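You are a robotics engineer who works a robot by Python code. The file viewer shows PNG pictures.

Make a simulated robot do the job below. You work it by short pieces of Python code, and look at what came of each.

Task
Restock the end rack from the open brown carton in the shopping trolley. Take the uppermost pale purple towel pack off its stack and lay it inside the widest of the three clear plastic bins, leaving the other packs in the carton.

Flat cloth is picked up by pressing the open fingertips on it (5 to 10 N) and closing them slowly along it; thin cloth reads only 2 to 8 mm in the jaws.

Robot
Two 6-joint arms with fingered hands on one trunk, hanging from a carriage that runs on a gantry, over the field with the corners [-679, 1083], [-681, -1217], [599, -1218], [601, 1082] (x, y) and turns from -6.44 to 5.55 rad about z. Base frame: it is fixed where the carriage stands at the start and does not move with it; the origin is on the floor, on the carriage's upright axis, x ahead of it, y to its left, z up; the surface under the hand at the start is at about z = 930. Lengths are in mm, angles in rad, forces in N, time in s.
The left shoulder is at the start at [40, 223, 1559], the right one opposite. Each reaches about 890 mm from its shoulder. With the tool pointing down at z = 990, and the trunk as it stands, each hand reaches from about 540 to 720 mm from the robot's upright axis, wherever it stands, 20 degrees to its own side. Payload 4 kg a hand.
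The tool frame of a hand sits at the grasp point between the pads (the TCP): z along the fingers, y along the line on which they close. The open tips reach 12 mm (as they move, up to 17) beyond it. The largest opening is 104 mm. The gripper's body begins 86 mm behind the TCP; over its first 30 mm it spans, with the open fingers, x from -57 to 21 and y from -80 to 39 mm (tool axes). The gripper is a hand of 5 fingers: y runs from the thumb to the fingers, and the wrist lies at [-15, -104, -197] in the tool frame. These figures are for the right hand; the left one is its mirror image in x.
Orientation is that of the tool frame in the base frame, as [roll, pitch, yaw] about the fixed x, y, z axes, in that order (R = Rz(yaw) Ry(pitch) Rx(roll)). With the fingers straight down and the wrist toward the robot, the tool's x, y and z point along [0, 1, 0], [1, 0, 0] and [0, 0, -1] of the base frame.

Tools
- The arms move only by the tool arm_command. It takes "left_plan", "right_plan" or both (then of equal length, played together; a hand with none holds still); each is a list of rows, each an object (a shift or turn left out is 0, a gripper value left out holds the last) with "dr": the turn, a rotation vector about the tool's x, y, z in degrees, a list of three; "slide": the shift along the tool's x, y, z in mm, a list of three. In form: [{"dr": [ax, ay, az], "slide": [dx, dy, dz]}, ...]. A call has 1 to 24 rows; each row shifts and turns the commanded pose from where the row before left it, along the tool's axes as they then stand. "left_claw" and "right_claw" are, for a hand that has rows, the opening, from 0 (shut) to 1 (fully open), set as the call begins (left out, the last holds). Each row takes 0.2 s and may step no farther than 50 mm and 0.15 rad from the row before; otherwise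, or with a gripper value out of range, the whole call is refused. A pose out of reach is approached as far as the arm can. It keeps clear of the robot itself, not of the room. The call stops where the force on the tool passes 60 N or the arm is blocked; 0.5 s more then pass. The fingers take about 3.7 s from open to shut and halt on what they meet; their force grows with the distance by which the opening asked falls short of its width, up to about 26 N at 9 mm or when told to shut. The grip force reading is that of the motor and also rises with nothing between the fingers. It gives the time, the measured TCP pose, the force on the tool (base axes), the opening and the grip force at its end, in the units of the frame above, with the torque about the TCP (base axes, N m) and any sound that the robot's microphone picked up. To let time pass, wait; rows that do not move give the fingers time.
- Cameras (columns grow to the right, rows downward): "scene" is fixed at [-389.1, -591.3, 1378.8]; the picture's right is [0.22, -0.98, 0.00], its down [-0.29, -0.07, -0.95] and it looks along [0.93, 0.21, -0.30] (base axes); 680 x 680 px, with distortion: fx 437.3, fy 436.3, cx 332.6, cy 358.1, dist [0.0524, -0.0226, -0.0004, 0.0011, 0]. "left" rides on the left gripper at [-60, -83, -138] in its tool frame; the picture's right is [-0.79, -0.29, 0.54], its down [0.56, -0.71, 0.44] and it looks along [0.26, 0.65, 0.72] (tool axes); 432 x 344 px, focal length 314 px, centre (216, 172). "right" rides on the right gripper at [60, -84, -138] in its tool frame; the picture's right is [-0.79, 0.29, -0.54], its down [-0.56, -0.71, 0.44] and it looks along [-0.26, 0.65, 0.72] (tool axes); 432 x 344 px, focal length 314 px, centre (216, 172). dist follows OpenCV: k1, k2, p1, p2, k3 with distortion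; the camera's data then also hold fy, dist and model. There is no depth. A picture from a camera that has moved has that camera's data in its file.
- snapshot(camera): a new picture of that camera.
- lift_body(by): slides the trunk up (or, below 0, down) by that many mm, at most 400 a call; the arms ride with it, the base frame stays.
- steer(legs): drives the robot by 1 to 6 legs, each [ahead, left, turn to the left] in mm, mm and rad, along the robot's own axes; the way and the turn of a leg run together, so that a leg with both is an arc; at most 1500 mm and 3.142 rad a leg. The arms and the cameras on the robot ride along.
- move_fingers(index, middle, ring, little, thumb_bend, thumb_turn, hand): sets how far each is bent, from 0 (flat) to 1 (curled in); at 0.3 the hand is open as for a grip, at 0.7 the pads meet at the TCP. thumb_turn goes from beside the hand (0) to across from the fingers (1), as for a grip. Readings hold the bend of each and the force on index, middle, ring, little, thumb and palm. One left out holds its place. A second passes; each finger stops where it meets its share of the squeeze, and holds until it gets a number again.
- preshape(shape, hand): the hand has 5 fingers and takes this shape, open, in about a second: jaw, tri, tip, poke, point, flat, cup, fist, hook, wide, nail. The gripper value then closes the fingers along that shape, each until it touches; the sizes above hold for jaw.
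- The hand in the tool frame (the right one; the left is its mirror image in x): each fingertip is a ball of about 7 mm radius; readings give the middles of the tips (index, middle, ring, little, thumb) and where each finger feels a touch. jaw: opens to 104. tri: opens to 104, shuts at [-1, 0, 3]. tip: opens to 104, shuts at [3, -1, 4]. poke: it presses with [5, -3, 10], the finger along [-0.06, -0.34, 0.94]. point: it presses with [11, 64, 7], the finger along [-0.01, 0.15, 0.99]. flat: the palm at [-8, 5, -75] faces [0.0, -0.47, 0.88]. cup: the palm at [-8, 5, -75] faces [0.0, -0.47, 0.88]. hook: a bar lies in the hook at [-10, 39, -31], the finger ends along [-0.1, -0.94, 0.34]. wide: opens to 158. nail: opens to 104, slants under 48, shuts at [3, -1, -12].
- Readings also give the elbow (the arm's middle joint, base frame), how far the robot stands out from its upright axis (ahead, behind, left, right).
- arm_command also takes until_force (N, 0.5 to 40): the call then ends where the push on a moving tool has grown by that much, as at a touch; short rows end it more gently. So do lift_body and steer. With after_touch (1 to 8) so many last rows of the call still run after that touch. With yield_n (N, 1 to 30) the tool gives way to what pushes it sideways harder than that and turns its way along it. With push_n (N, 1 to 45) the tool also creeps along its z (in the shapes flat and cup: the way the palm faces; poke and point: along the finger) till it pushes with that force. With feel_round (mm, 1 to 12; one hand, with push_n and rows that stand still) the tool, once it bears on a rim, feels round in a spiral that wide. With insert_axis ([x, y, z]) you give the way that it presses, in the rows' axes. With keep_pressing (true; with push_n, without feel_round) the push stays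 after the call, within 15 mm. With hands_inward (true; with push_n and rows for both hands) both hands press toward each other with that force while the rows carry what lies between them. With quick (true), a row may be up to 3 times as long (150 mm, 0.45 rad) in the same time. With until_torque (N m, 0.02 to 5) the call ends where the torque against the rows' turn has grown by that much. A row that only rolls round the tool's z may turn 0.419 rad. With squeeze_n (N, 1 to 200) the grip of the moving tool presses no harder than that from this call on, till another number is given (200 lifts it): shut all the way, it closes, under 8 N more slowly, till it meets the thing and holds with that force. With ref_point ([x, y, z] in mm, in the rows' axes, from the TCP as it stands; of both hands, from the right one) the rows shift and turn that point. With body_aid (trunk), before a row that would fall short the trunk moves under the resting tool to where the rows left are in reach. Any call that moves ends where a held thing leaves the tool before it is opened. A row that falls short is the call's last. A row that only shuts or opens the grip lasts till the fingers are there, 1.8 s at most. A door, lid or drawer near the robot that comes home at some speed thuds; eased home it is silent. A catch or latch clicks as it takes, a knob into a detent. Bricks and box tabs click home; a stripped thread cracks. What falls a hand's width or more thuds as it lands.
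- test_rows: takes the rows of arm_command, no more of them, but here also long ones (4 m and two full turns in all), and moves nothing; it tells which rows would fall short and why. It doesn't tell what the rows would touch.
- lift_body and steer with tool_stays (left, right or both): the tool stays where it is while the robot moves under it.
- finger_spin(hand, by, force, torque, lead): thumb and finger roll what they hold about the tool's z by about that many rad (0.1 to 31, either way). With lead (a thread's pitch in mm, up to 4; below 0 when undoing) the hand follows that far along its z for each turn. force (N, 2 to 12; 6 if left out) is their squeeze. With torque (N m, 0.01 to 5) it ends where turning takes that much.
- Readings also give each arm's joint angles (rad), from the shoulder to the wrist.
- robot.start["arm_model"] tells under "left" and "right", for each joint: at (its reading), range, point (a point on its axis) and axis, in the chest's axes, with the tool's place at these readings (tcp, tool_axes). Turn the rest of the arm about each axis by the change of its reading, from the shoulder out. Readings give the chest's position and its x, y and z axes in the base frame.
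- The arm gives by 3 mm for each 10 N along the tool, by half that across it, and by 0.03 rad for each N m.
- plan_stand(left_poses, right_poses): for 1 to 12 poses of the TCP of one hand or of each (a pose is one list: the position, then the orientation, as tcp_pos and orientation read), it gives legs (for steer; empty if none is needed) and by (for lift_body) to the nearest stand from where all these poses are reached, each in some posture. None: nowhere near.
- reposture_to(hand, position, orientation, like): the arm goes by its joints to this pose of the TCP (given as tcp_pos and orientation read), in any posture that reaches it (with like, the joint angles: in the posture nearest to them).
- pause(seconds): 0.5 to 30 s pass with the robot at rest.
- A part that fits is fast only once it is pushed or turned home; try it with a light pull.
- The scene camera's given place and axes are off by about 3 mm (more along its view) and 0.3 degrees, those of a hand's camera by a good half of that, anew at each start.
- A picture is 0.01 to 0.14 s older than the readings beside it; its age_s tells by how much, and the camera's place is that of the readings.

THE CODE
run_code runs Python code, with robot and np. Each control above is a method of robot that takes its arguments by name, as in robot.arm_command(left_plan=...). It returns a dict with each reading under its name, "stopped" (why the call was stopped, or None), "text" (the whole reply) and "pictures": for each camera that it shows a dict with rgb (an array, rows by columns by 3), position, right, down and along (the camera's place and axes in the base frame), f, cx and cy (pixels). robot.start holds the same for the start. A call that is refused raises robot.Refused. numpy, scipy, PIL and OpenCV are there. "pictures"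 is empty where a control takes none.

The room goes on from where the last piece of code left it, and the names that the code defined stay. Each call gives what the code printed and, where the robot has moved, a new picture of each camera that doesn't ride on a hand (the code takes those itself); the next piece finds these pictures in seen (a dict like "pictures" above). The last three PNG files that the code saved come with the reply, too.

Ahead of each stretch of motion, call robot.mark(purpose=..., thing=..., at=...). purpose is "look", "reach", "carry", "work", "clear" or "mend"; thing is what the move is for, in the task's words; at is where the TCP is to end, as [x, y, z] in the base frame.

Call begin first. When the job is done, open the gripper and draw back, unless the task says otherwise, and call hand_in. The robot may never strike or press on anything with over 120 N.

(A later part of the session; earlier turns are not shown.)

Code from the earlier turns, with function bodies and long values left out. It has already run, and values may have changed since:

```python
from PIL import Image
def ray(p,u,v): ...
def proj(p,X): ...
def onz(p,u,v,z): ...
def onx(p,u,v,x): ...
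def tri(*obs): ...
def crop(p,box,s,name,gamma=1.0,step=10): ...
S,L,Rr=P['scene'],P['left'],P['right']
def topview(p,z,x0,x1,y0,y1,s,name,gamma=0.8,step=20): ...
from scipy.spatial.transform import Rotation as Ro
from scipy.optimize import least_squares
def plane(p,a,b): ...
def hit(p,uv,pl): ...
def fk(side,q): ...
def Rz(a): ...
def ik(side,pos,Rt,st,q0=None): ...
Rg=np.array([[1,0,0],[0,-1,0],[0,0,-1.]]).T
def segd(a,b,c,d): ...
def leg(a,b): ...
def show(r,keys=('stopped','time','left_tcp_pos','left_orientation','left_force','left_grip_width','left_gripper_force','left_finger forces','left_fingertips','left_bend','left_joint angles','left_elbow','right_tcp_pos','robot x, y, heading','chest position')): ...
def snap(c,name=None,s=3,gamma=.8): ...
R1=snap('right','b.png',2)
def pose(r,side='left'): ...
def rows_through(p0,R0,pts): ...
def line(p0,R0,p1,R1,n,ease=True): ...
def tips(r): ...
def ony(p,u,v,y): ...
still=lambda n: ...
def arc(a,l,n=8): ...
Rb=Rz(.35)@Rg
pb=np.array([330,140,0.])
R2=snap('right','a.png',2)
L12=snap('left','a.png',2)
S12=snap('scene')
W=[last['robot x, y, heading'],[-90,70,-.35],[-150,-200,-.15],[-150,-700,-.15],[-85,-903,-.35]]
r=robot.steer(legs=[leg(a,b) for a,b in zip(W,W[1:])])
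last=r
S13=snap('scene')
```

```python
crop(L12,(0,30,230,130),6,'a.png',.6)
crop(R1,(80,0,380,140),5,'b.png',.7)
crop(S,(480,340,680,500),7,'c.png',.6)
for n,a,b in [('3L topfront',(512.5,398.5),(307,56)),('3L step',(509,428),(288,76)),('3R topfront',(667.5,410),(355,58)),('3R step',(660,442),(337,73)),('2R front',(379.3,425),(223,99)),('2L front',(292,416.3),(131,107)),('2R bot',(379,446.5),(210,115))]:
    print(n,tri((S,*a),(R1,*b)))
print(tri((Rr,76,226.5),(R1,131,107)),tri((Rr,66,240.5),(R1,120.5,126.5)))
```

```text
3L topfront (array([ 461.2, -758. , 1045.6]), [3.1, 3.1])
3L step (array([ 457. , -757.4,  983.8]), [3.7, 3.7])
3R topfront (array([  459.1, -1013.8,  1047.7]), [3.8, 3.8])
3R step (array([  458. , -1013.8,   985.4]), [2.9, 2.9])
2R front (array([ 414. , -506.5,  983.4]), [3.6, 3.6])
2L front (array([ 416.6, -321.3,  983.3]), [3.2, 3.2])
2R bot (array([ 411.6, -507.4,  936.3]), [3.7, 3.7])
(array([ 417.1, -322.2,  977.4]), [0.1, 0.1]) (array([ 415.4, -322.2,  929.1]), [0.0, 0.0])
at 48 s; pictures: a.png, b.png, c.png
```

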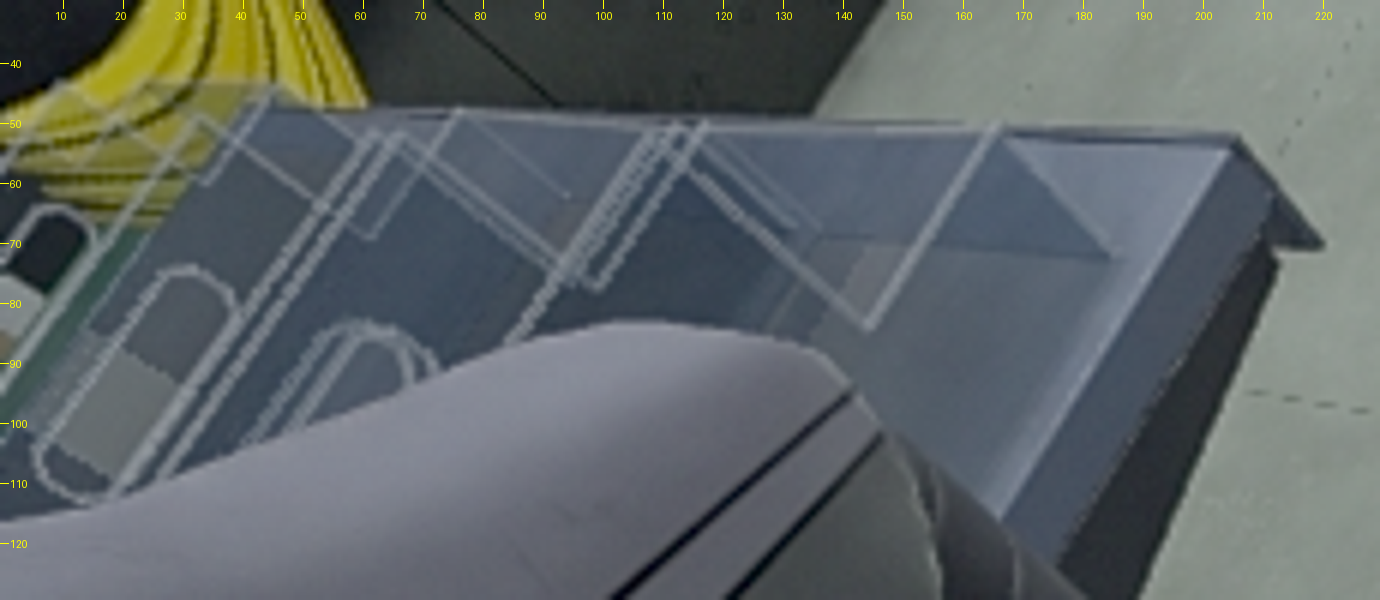

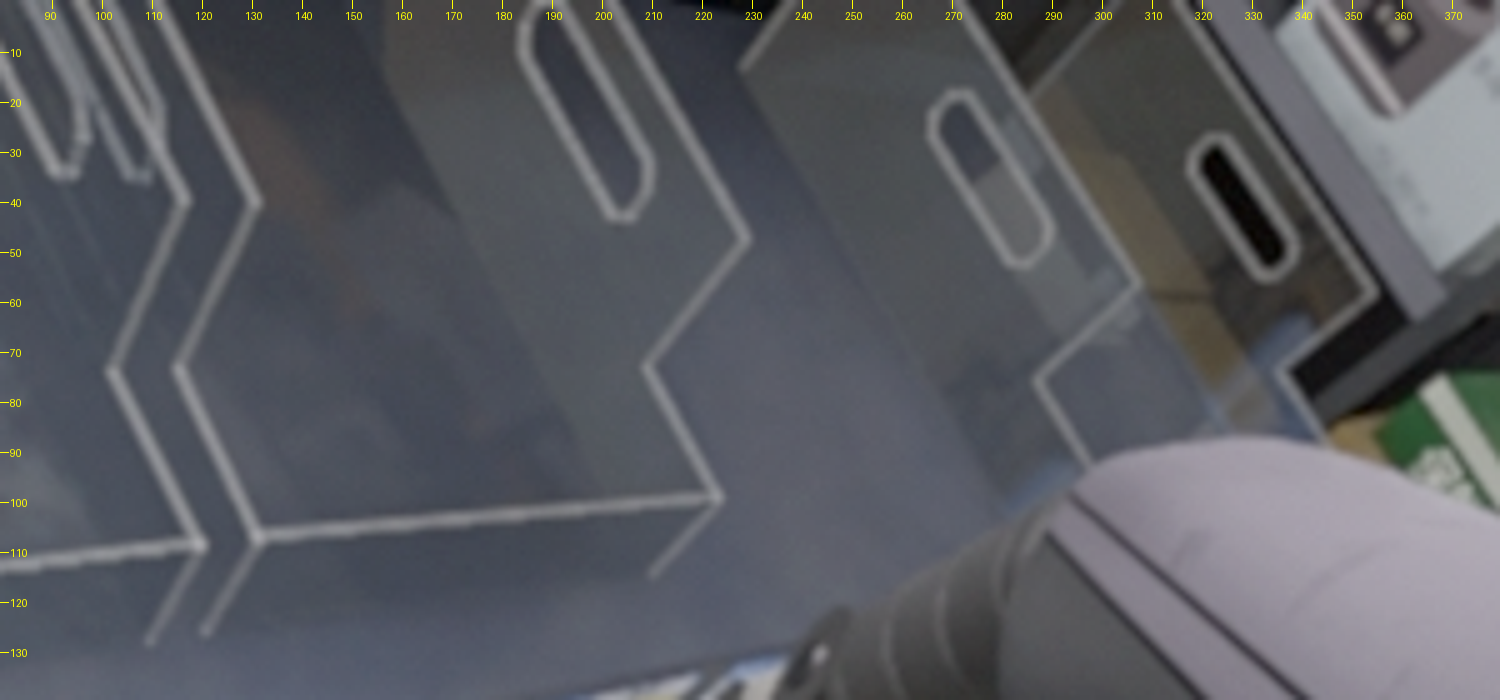

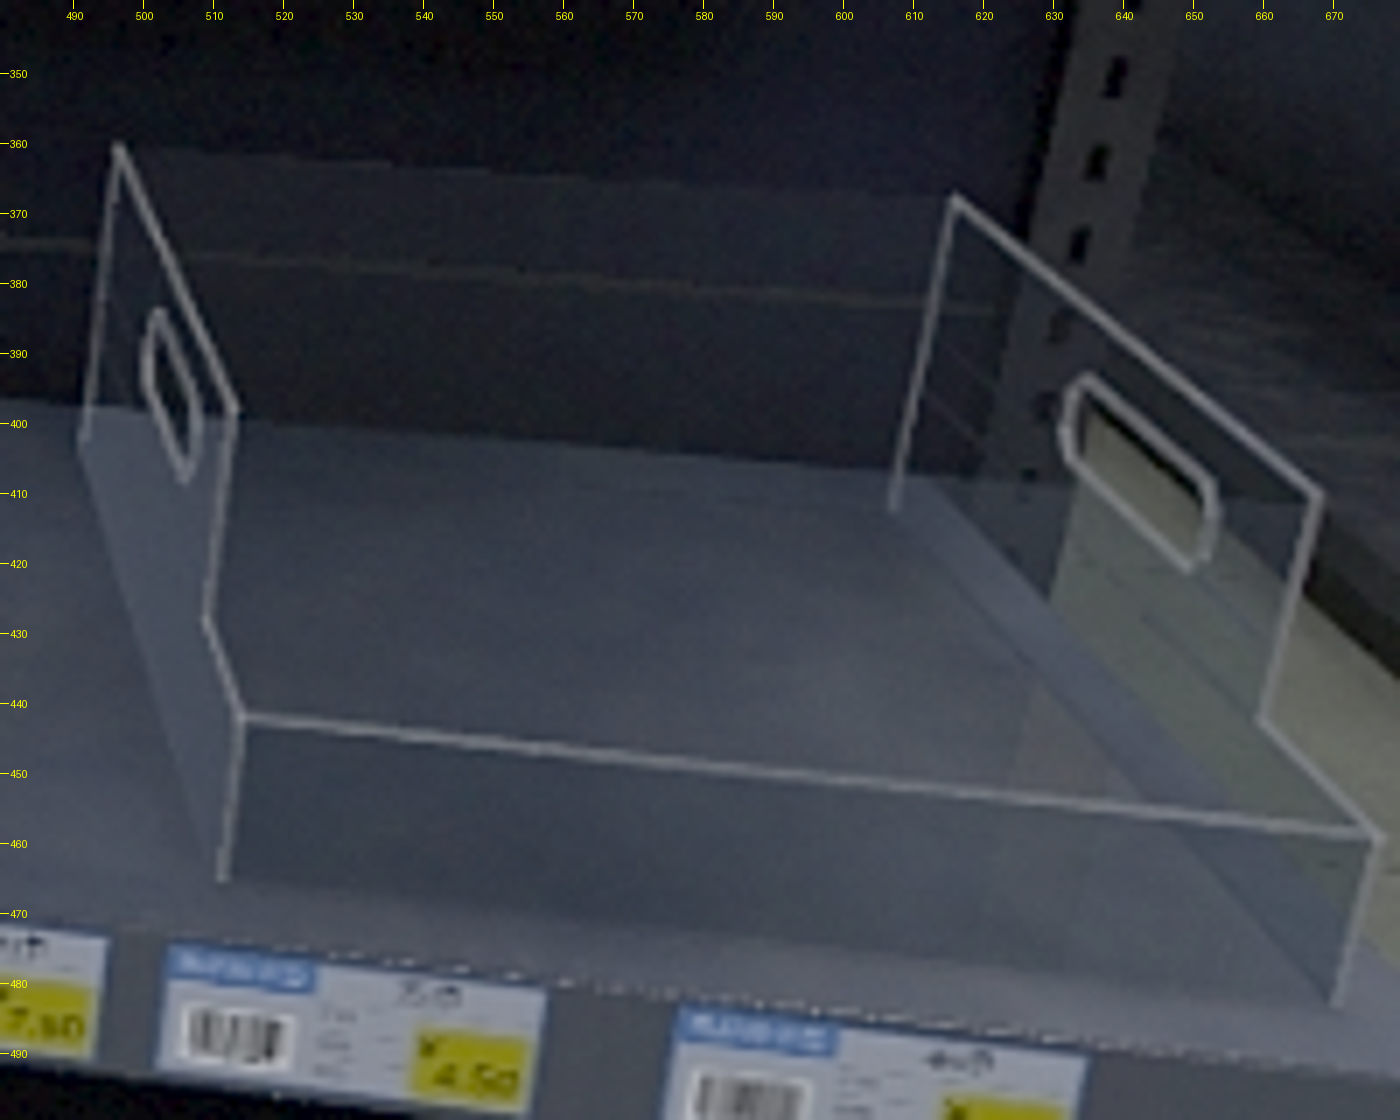

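```python
known=[([417.1,-322.2,977.4],(292,416.3)),([415.4,-322.2,929.1],(292,436.5)),(tri((Rr,59.5,217.5),(R1,120,108.5))[0],(283,415)),(tri((Rr,123.5,160),(R1,131,40))[0],(300,378)),([841.6,58.1,554],(226.3,466)),([647,2.5,570],(215.5,498.5))]
pairs=[((512.5,398.5),(307,56)),((509,428),(287.5,75.5)),((667.5,410),(355,58)),((660,442),(336,73.5)),((379.3,425),(223,99)),((491.3,403),(227.5,13.5)),((607,412.5),(286,18))]
def adj(v):
    q=dict(S);R=Ro.from_rotvec(v[:3]).as_matrix()
    for k in('right','down','along'):q[k]=R@S[k]
    q['position']=S['position']+v[3:];return q
known.pop(3)
def res(v):
    q=adj(v);e=[proj(q,X)[0]-uv for X,uv in known]
    for a,b in pairs:
        o1,d1=ray(q,*a);o2,d2=ray(R1,*b);n=np.cross(d1,d2);e.append([(o1-o2)@n/np.linalg.norm(n)/3])
    return np.r_[np.concatenate(e),v[:3]/.005,v[3:]/4]
s=least_squares(res,np.zeros(6),x_scale=[.005]*3+[4]*3,diff_step=None);print(s.x*[57,57,57,1,1,1],s.fun)
Sc=adj(s.x)
for a,b in pairs: print(tri((Sc,*a),(R1,*b)))
for n,uv,z in [('FL top',(513.5,442),979),('FR top',(676,459),979),('FL bot',(511.3,465),930),('FR bot',(670.5,483),930),('BL bot',(491.3,403.5),930),('BR bot',(607,412.5),930),('BL top',(496.3,360.5),1043),('BR top',(616,368),1043)]: print(n,onz(Sc,*uv,z))
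print('pack far-left corner',onx(Sc,539,428,410),ony(Sc,539,428,-838),'far top',ony(Sc,570,407,-895))
print('upper shelf',onx(Sc,560,233,378))
```

```text
[-0.19  0.11 -0.04 -1.79  1.58 -4.8 ] [-0.3   0.01  0.    0.7   0.03 -0.07  0.83  0.35 -0.31 -0.76 -0.01 -0.34 -0.72 -1.   -0.28 -1.46  3.21 -0.68  0.4  -0.12 -0.45  0.4  -1.2 ]
(array([ 461. , -759.1, 1041.9]), [0.0, 0.0])
(array([ 458.9, -759.4,  979.1]), [0.5, 0.5])
(array([  459. , -1015.4,  1044.5]), [1.1, 1.1])
(array([  459.1, -1016.2,   980. ]), [1.5, 1.5])
(array([ 414. , -508. ,  978.6]), [0.4, 0.4])
(array([ 701. , -758.5,  929.2]), [2.2, 2.2])
(array([  702.6, -1018.3,   937.3]), [4.8, 4.8])
FL top [ 401.09 -758.77  979.  ]
FR top [  402.23 -1016.92   979.  ]
FL bot [ 402.39 -760.62  930.  ]
FR bot [  405.42 -1019.81   930.  ]
BL bot [ 701.22 -759.2   930.  ]
BR bot [  708.25 -1020.     930.  ]
BL top [ 706.37 -759.56 1043.  ]
BR top [  707.97 -1019.31  1043.  ]
pack far-left corner [ 410.   -800.2  1008.29] [ 553.81 -838.    942.63] far top [ 568.59 -895.    991.64]
upper shelf [ 378.   -776.52 1353.35]
at 48 s; pictures: none, as the robot has not moved
```

```python
robot.mark(purpose='carry',thing='pale purple towel pack into the widest clear bin',at=[549,-900,947])
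p0,R0=pose(last);Rp=Rz(-.06)@Rg
pts=line(p0,R0,[549,-900,1045],Rp,11)
pts[-1][0][2]=1040;pts+= [(np.array([550,-900,1028.]),Rp),(np.array([550,-900,1015.]),Rp)]
rows=rows_through(p0,R0,pts)
t=robot.test_rows(left_plan=rows+[{'slide':[0,0,75]}]);print(t['text'][:200])
if t['text'].startswith('every row'):
    r=robot.arm_command(left_plan=rows);show(r);last=r
L14=snap('left','a.png',3,.7);S14=snap('scene');crop(S14,(400,220,680,540),4,'b.png',0.6)
```

```text
every row is in reach
left fingertips at the last pose, as now bent (base frame): [[544.0, -911.0, 935.0], [560.0, -910.0, 935.0], [576.0, -906.0, 939.0], [594.0, -907.0, 951.0], [550.0, -897.0, 939.0
stopped None
time 51.3
left_tcp_pos [551.0, -900.0, 1014.6]
left_orientation [-3.137, -0.001, -0.054]
left_force [0.2, -0.4, -0.7]
left_grip_width 4.6
left_gripper_force 17.6
left_finger forces [0.0, 0.0, 0.0, 0.1, 0.0, 0.0]
left_fingertips [[-5.6, 10.5, 4.5], [10.0, 7.7, 4.6], [26.0, 3.8, 0.0], [43.9, 4.3, -12.2], [-1.2, -2.8, 0.1]]
left_bend [0.67, 0.69, 0.71, 0.71, 0.69, 1.0]
left_joint angles [0.627, 0.108, 0.0, 1.035, 0.709, -1.506, -1.326]
left_elbow [254.5, -760.3, 1247.9]
right_tcp_pos [137.4, -1399.8, 1130.7]
robot x, y, heading [-82.4, -916.1, -0.349]
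chest position [-81.7, -914.6, 1508.2]
at 52 s; pictures: scene, a.png, b.png
```

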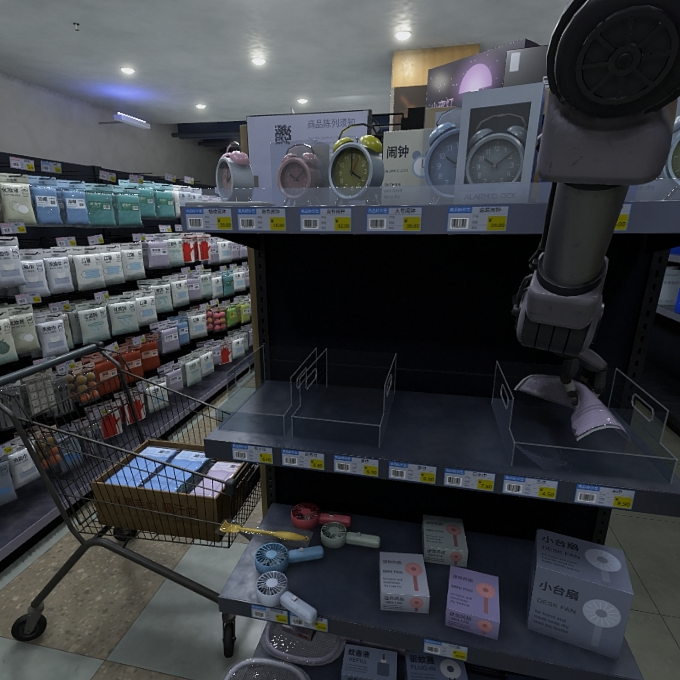

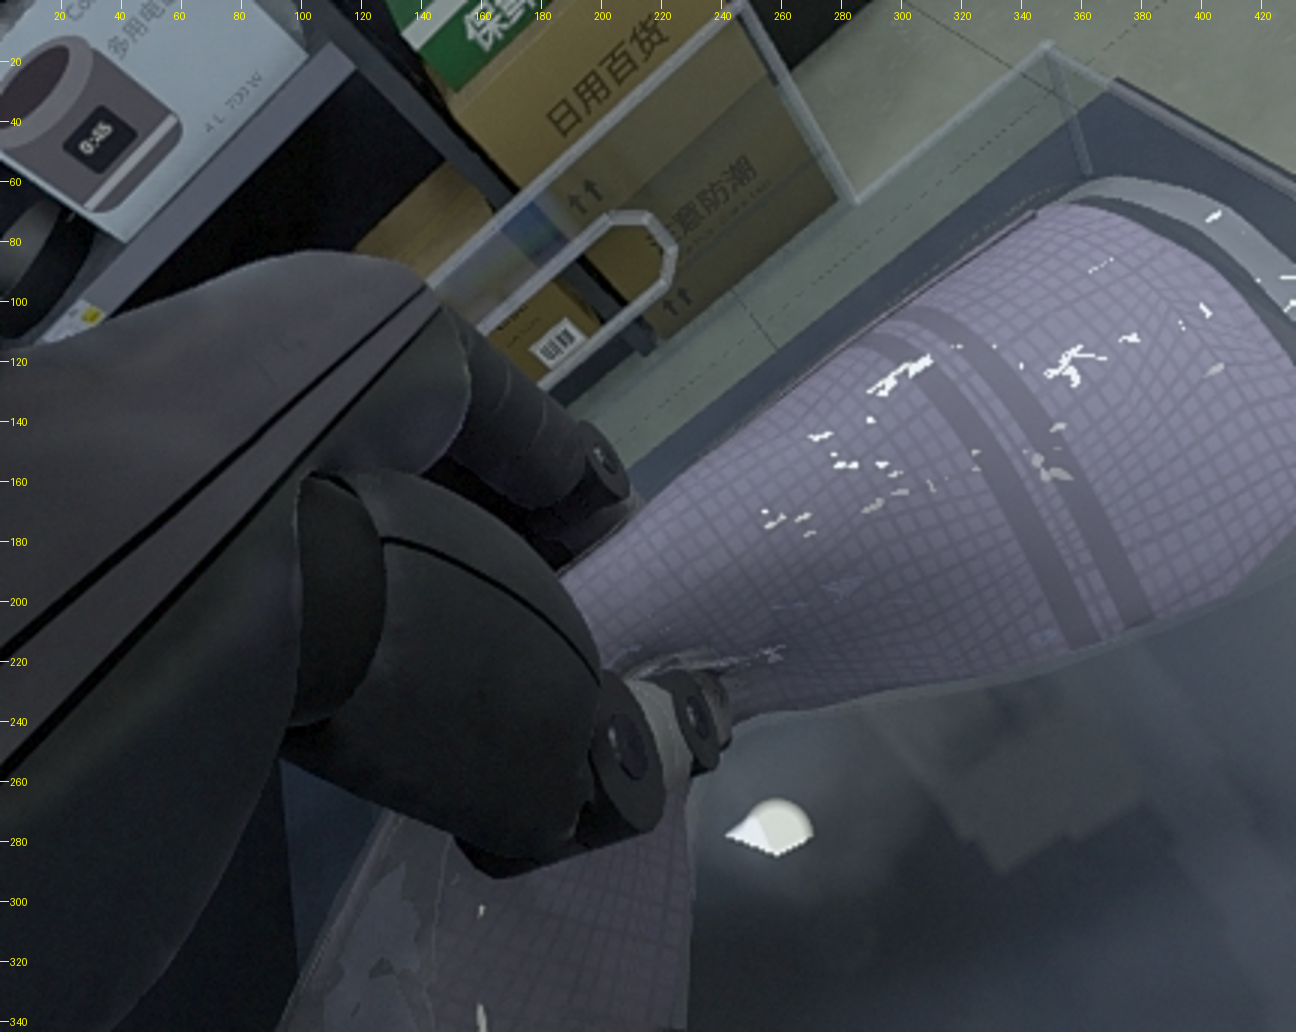

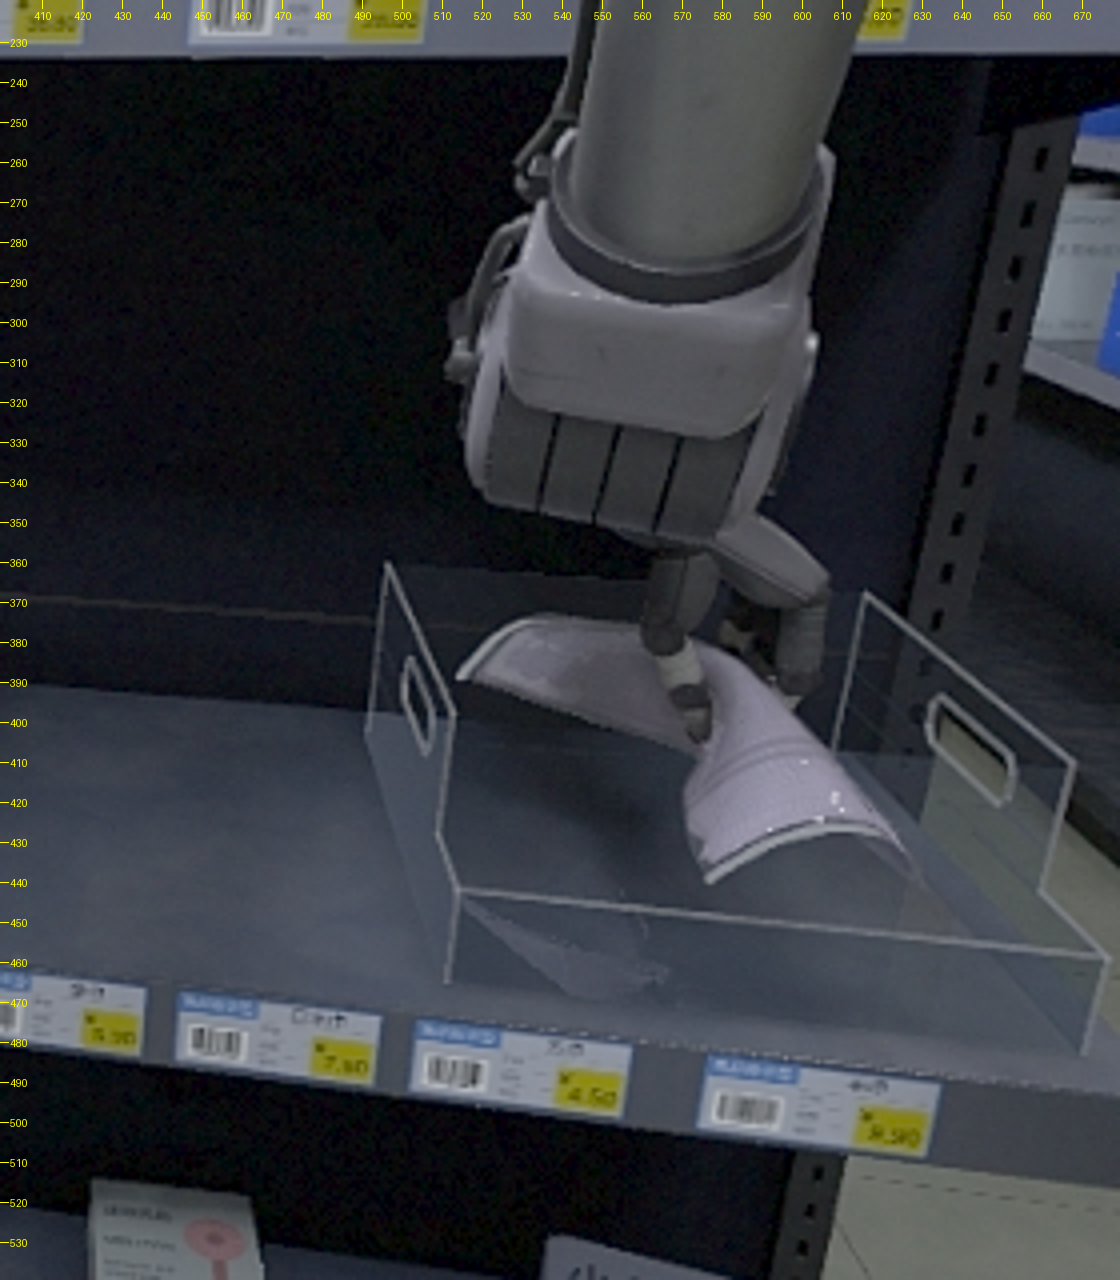

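```python
print('FR top',tri((Sc,676,459),(L14,349,15)),'FR bot',tri((Sc,670.5,483),(L14,362.5,58)))
print('near seam top',[tri((Sc,u,v),(L14,400,66)) for u,v in [(605,425.5),(598,427),(590,430)]])
print('far corner',onx(Sc,514,388.5,680))
p0,R0=pose(last)
pts=[(np.array([548,-900,z],float),Rp) for z in np.linspace(1010,950,13)]
r=robot.arm_command(left_plan=rows_through(p0,R0,pts),until_force=3);show(r);last=r
L15=snap('left','a.png',2,.7);S15=snap('scene');crop(S15,(460,320,680,520),5,'b.png',0.6)
```

```text
FR top (array([  399.4, -1015.5,   980.4]), [0.1, 0.1]) FR bot (array([  398.7, -1015.9,   933.5]), [0.4, 0.4])
near seam top [(array([ 430.4, -914.9, 1018.6]), [3.2, 3.2]), (array([ 431.5, -909.1, 1017.2]), [8.7, 8.7]), (array([ 431.9, -902.9, 1013.8]), [15.6, 15.6])]
far corner [ 680.   -803.01  982.9 ]
stopped None
time 58.3
left_tcp_pos [548.4, -901.9, 949.9]
left_orientation [3.139, -0.002, -0.064]
left_force [-0.1, -0.7, 1.6]
left_grip_width 4.6
left_gripper_force 17.8
left_finger forces [0.0, 0.0, 0.1, 0.0, 0.1, 0.0]
left_fingertips [[-5.6, 10.5, 4.5], [9.4, 9.0, 3.4], [26.0, 3.8, 0.0], [43.9, 4.3, -12.2], [-1.2, -2.8, 0.1]]
left_bend [0.67, 0.69, 0.71, 0.71, 0.69, 1.0]
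left_joint angles [0.705, 0.098, 0.0, 0.693, 0.735, -1.309, -1.513]
left_elbow [273.1, -768.5, 1265.7]
right_tcp_pos [137.4, -1399.8, 1130.7]
robot x, y, heading [-82.4, -916.1, -0.349]
chest position [-81.6, -914.6, 1508.2]
at 59 s; pictures: scene, a.png, b.png
```

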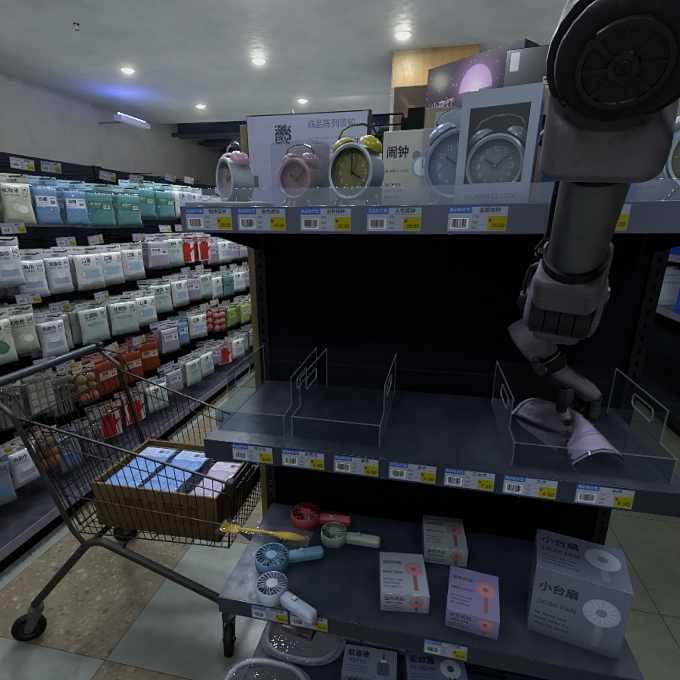

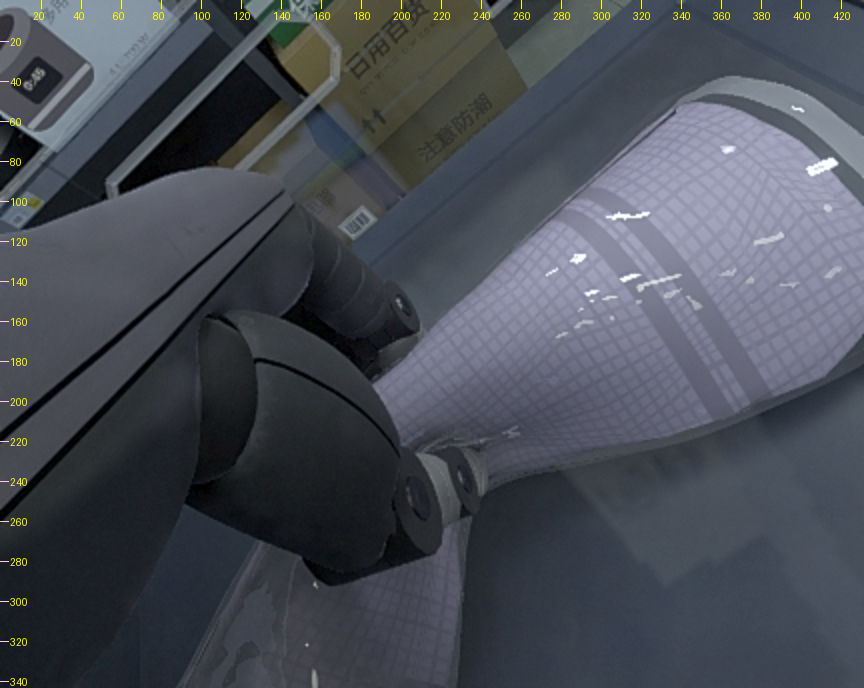

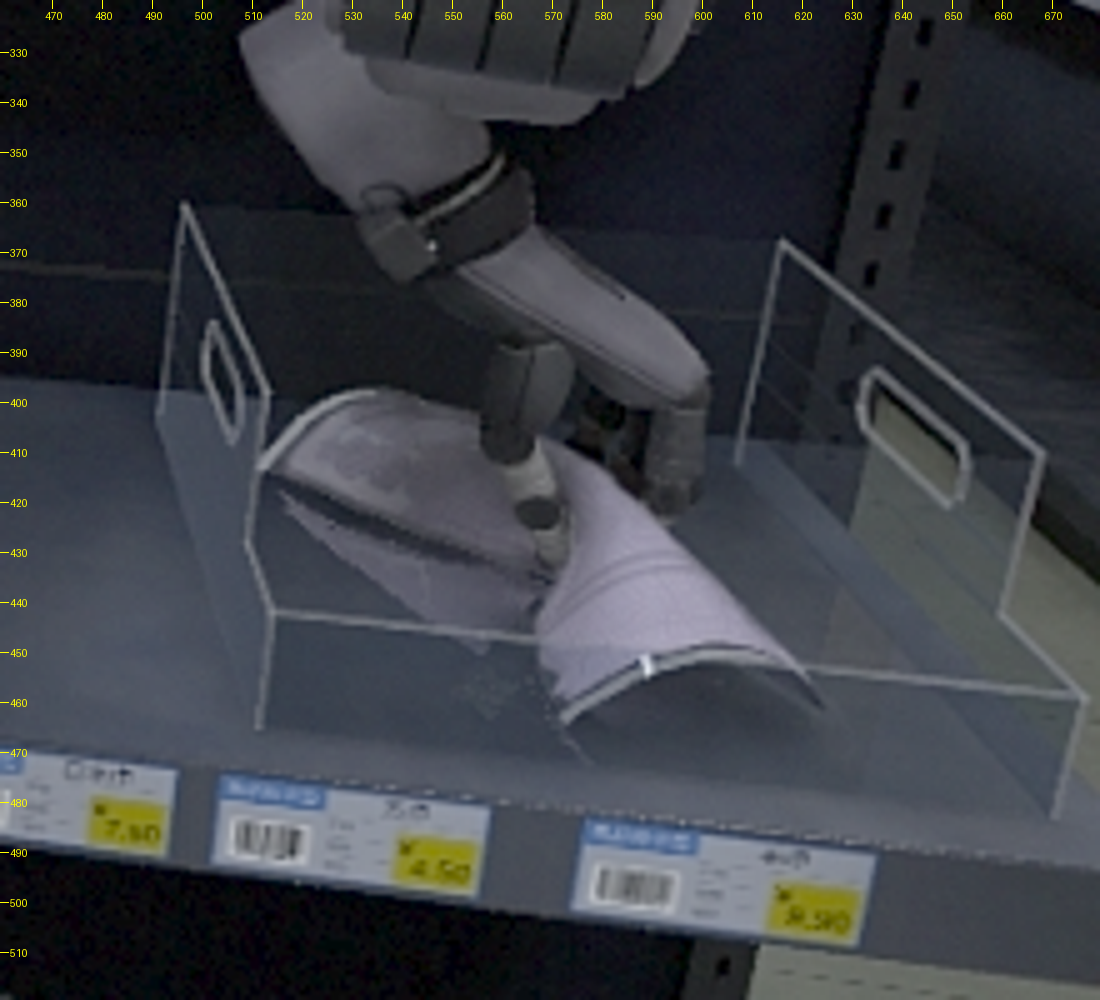

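```python
robot.mark(purpose='clear',thing='pale purple towel pack',at=[280,-890,1050])
p0,R0=pose(last)
pts=[(p0+[0,0,dz],R0) for dz in [0]*12+[2,5,10,17,27,40,55,70]]
r=robot.arm_command(left_plan=rows_through(p0,R0,pts),left_claw=0.78);show(r);last=r
L16=snap('left','a.png',2,.7);S16=snap('scene');crop(S16,(460,320,680,520),5,'b.png',0.6)
```

```text
stopped None
time 64.4
left_tcp_pos [547.0, -899.3, 1019.3]
left_orientation [3.139, -0.002, -0.064]
left_force [0.5, 0.2, 0.4]
left_grip_width 123.9
left_gripper_force 0.1
left_finger forces [0.0, 0.0, 0.0, 0.1, 0.0, 0.1]
left_fingertips [[-11.3, 67.9, -2.6], [10.9, 69.0, -1.9], [32.1, 67.7, -5.2], [57.3, 63.0, -24.6], [0.0, -68.4, -4.7]]
left_bend [0.26, 0.25, 0.24, 0.19, 0.0, 0.97]
left_joint angles [0.609, 0.11, 0.0, 1.08, 0.721, -1.531, -1.316]
left_elbow [253.4, -756.9, 1246.0]
right_tcp_pos [137.4, -1399.9, 1130.8]
robot x, y, heading [-82.4, -916.1, -0.349]
chest position [-81.7, -914.6, 1508.2]
at 64 s; pictures: scene, a.png, b.png
```

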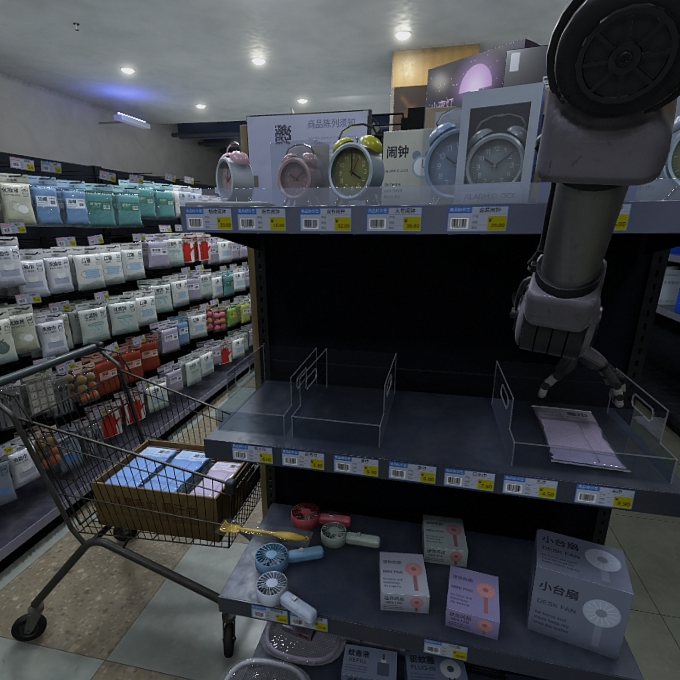

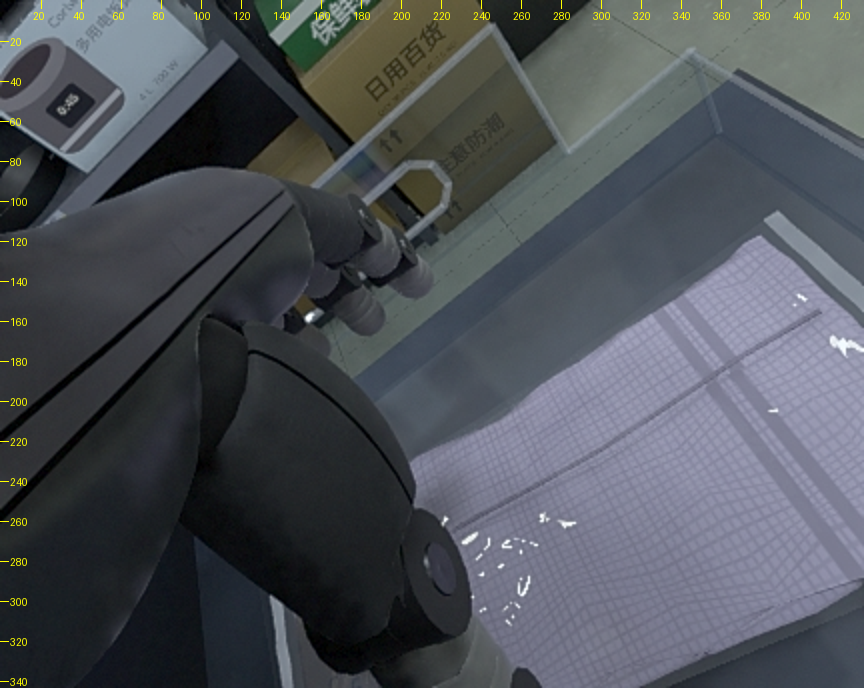

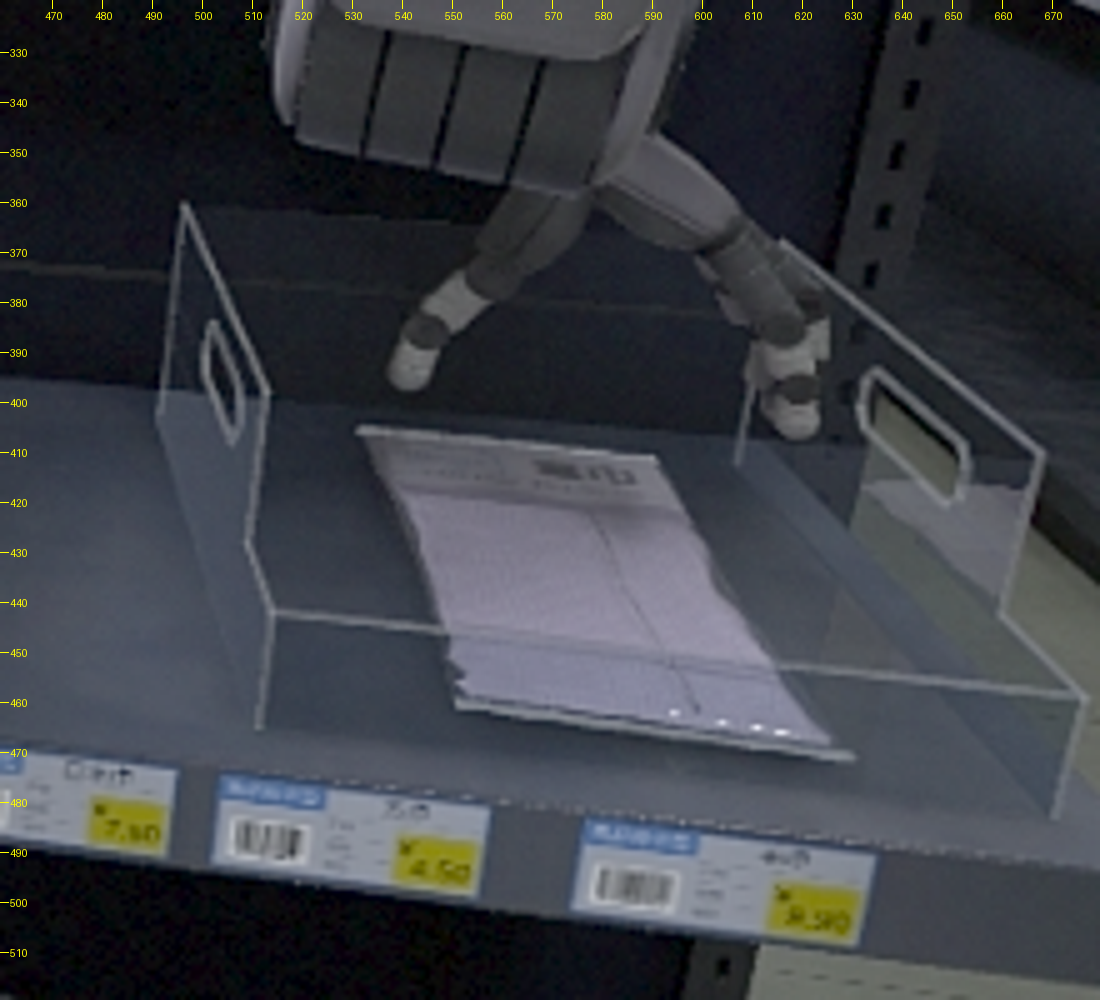

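```python
print([onz(Sc,u,v,940).round() for u,v in [(551,460),(630,471),(531,405.5),(591,411.5)]])
p0,R0=pose(last)
rows=rows_through(p0,R0,line(p0,R0,[280,-890,1050],R0,10))
t=robot.test_rows(left_plan=rows);print(t['text'][:60])
if t['text'].startswith('every row'):
    r=robot.arm_command(left_plan=rows);show(r);last=r
L17=snap('left','a.png',2,.7);S17=snap('scene')
Image.fromarray(np.hstack([S['rgb'][330:680,0:330],S17['rgb'][330:680,0:330]])).resize((1320,700),Image.LANCZOS).save('b.png')
```

```text
[array([ 421., -832.,  940.]), array([ 414., -959.,  940.]), array([ 686., -847.,  940.]), array([ 681., -976.,  940.])]
every row is in reach
left fingertips at the last pose, as n
stopped None
time 66.9
left_tcp_pos [281.2, -890.8, 1051.2]
left_orientation [3.136, 0.002, -0.063]
left_force [-0.5, 0.1, -0.3]
left_grip_width 123.9
left_gripper_force 0.1
left_finger forces [0.1, 0.0, 0.0, 0.1, 0.0, 0.0]
left_fingertips [[-11.3, 67.9, -2.6], [10.9, 69.0, -1.9], [32.1, 67.7, -5.2], [57.3, 63.0, -24.6], [0.0, -68.4, -4.7]]
left_bend [0.26, 0.25, 0.24, 0.19, 0.0, 0.97]
left_joint angles [-0.154, -0.124, 0.0, 2.208, 0.525, -1.834, -1.122]
left_elbow [-4.8, -753.5, 1166.9]
right_tcp_pos [137.5, -1399.8, 1130.8]
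robot x, y, heading [-82.4, -916.1, -0.349]
chest position [-81.6, -914.6, 1508.2]
at 67 s; pictures: scene, a.png, b.png
```

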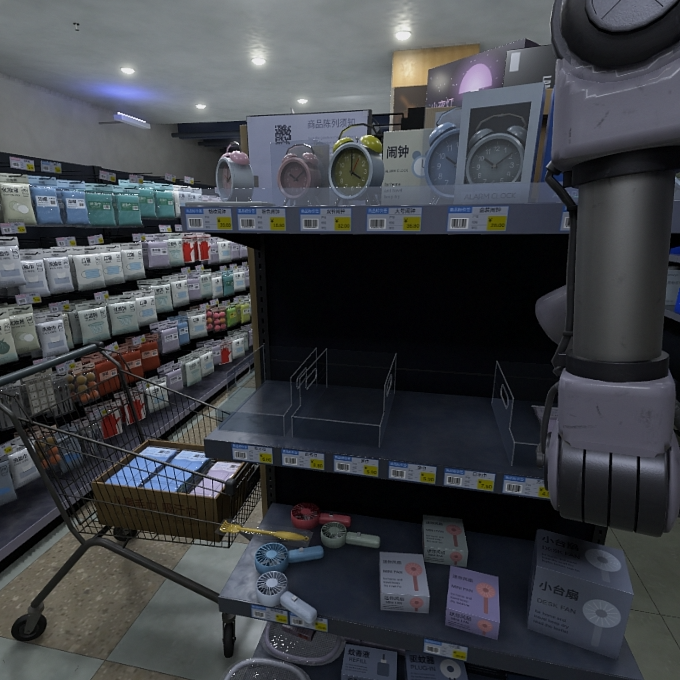

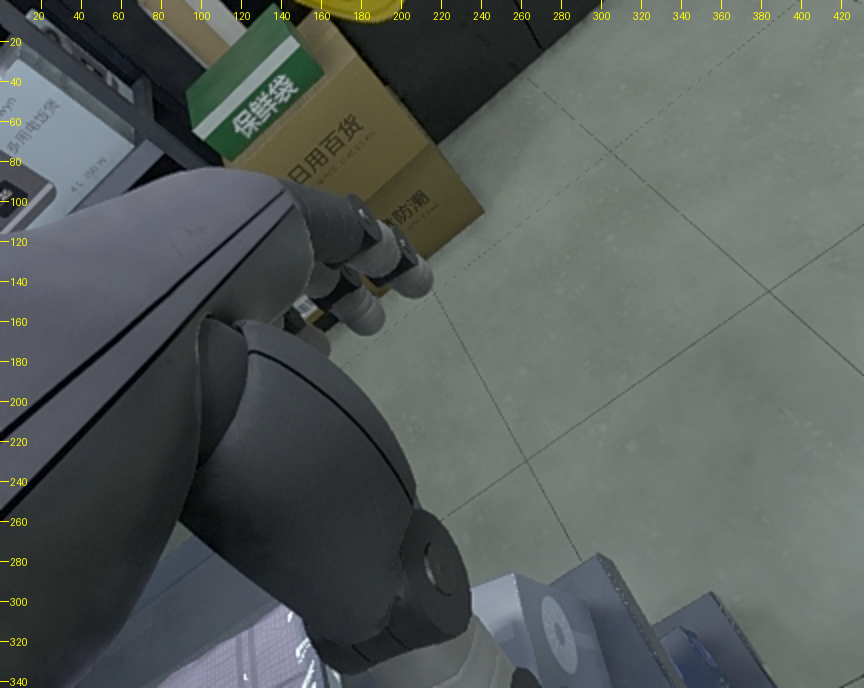

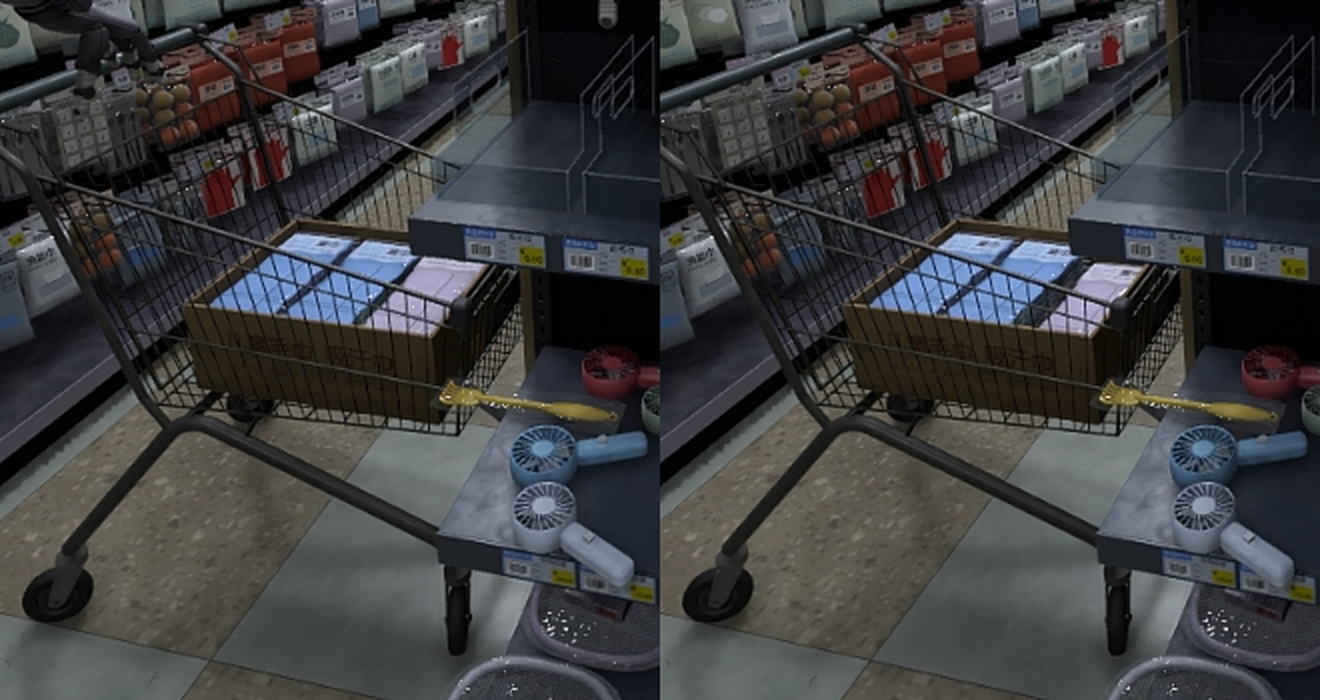

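Request:
hand_in()

```text
Handed in.
```

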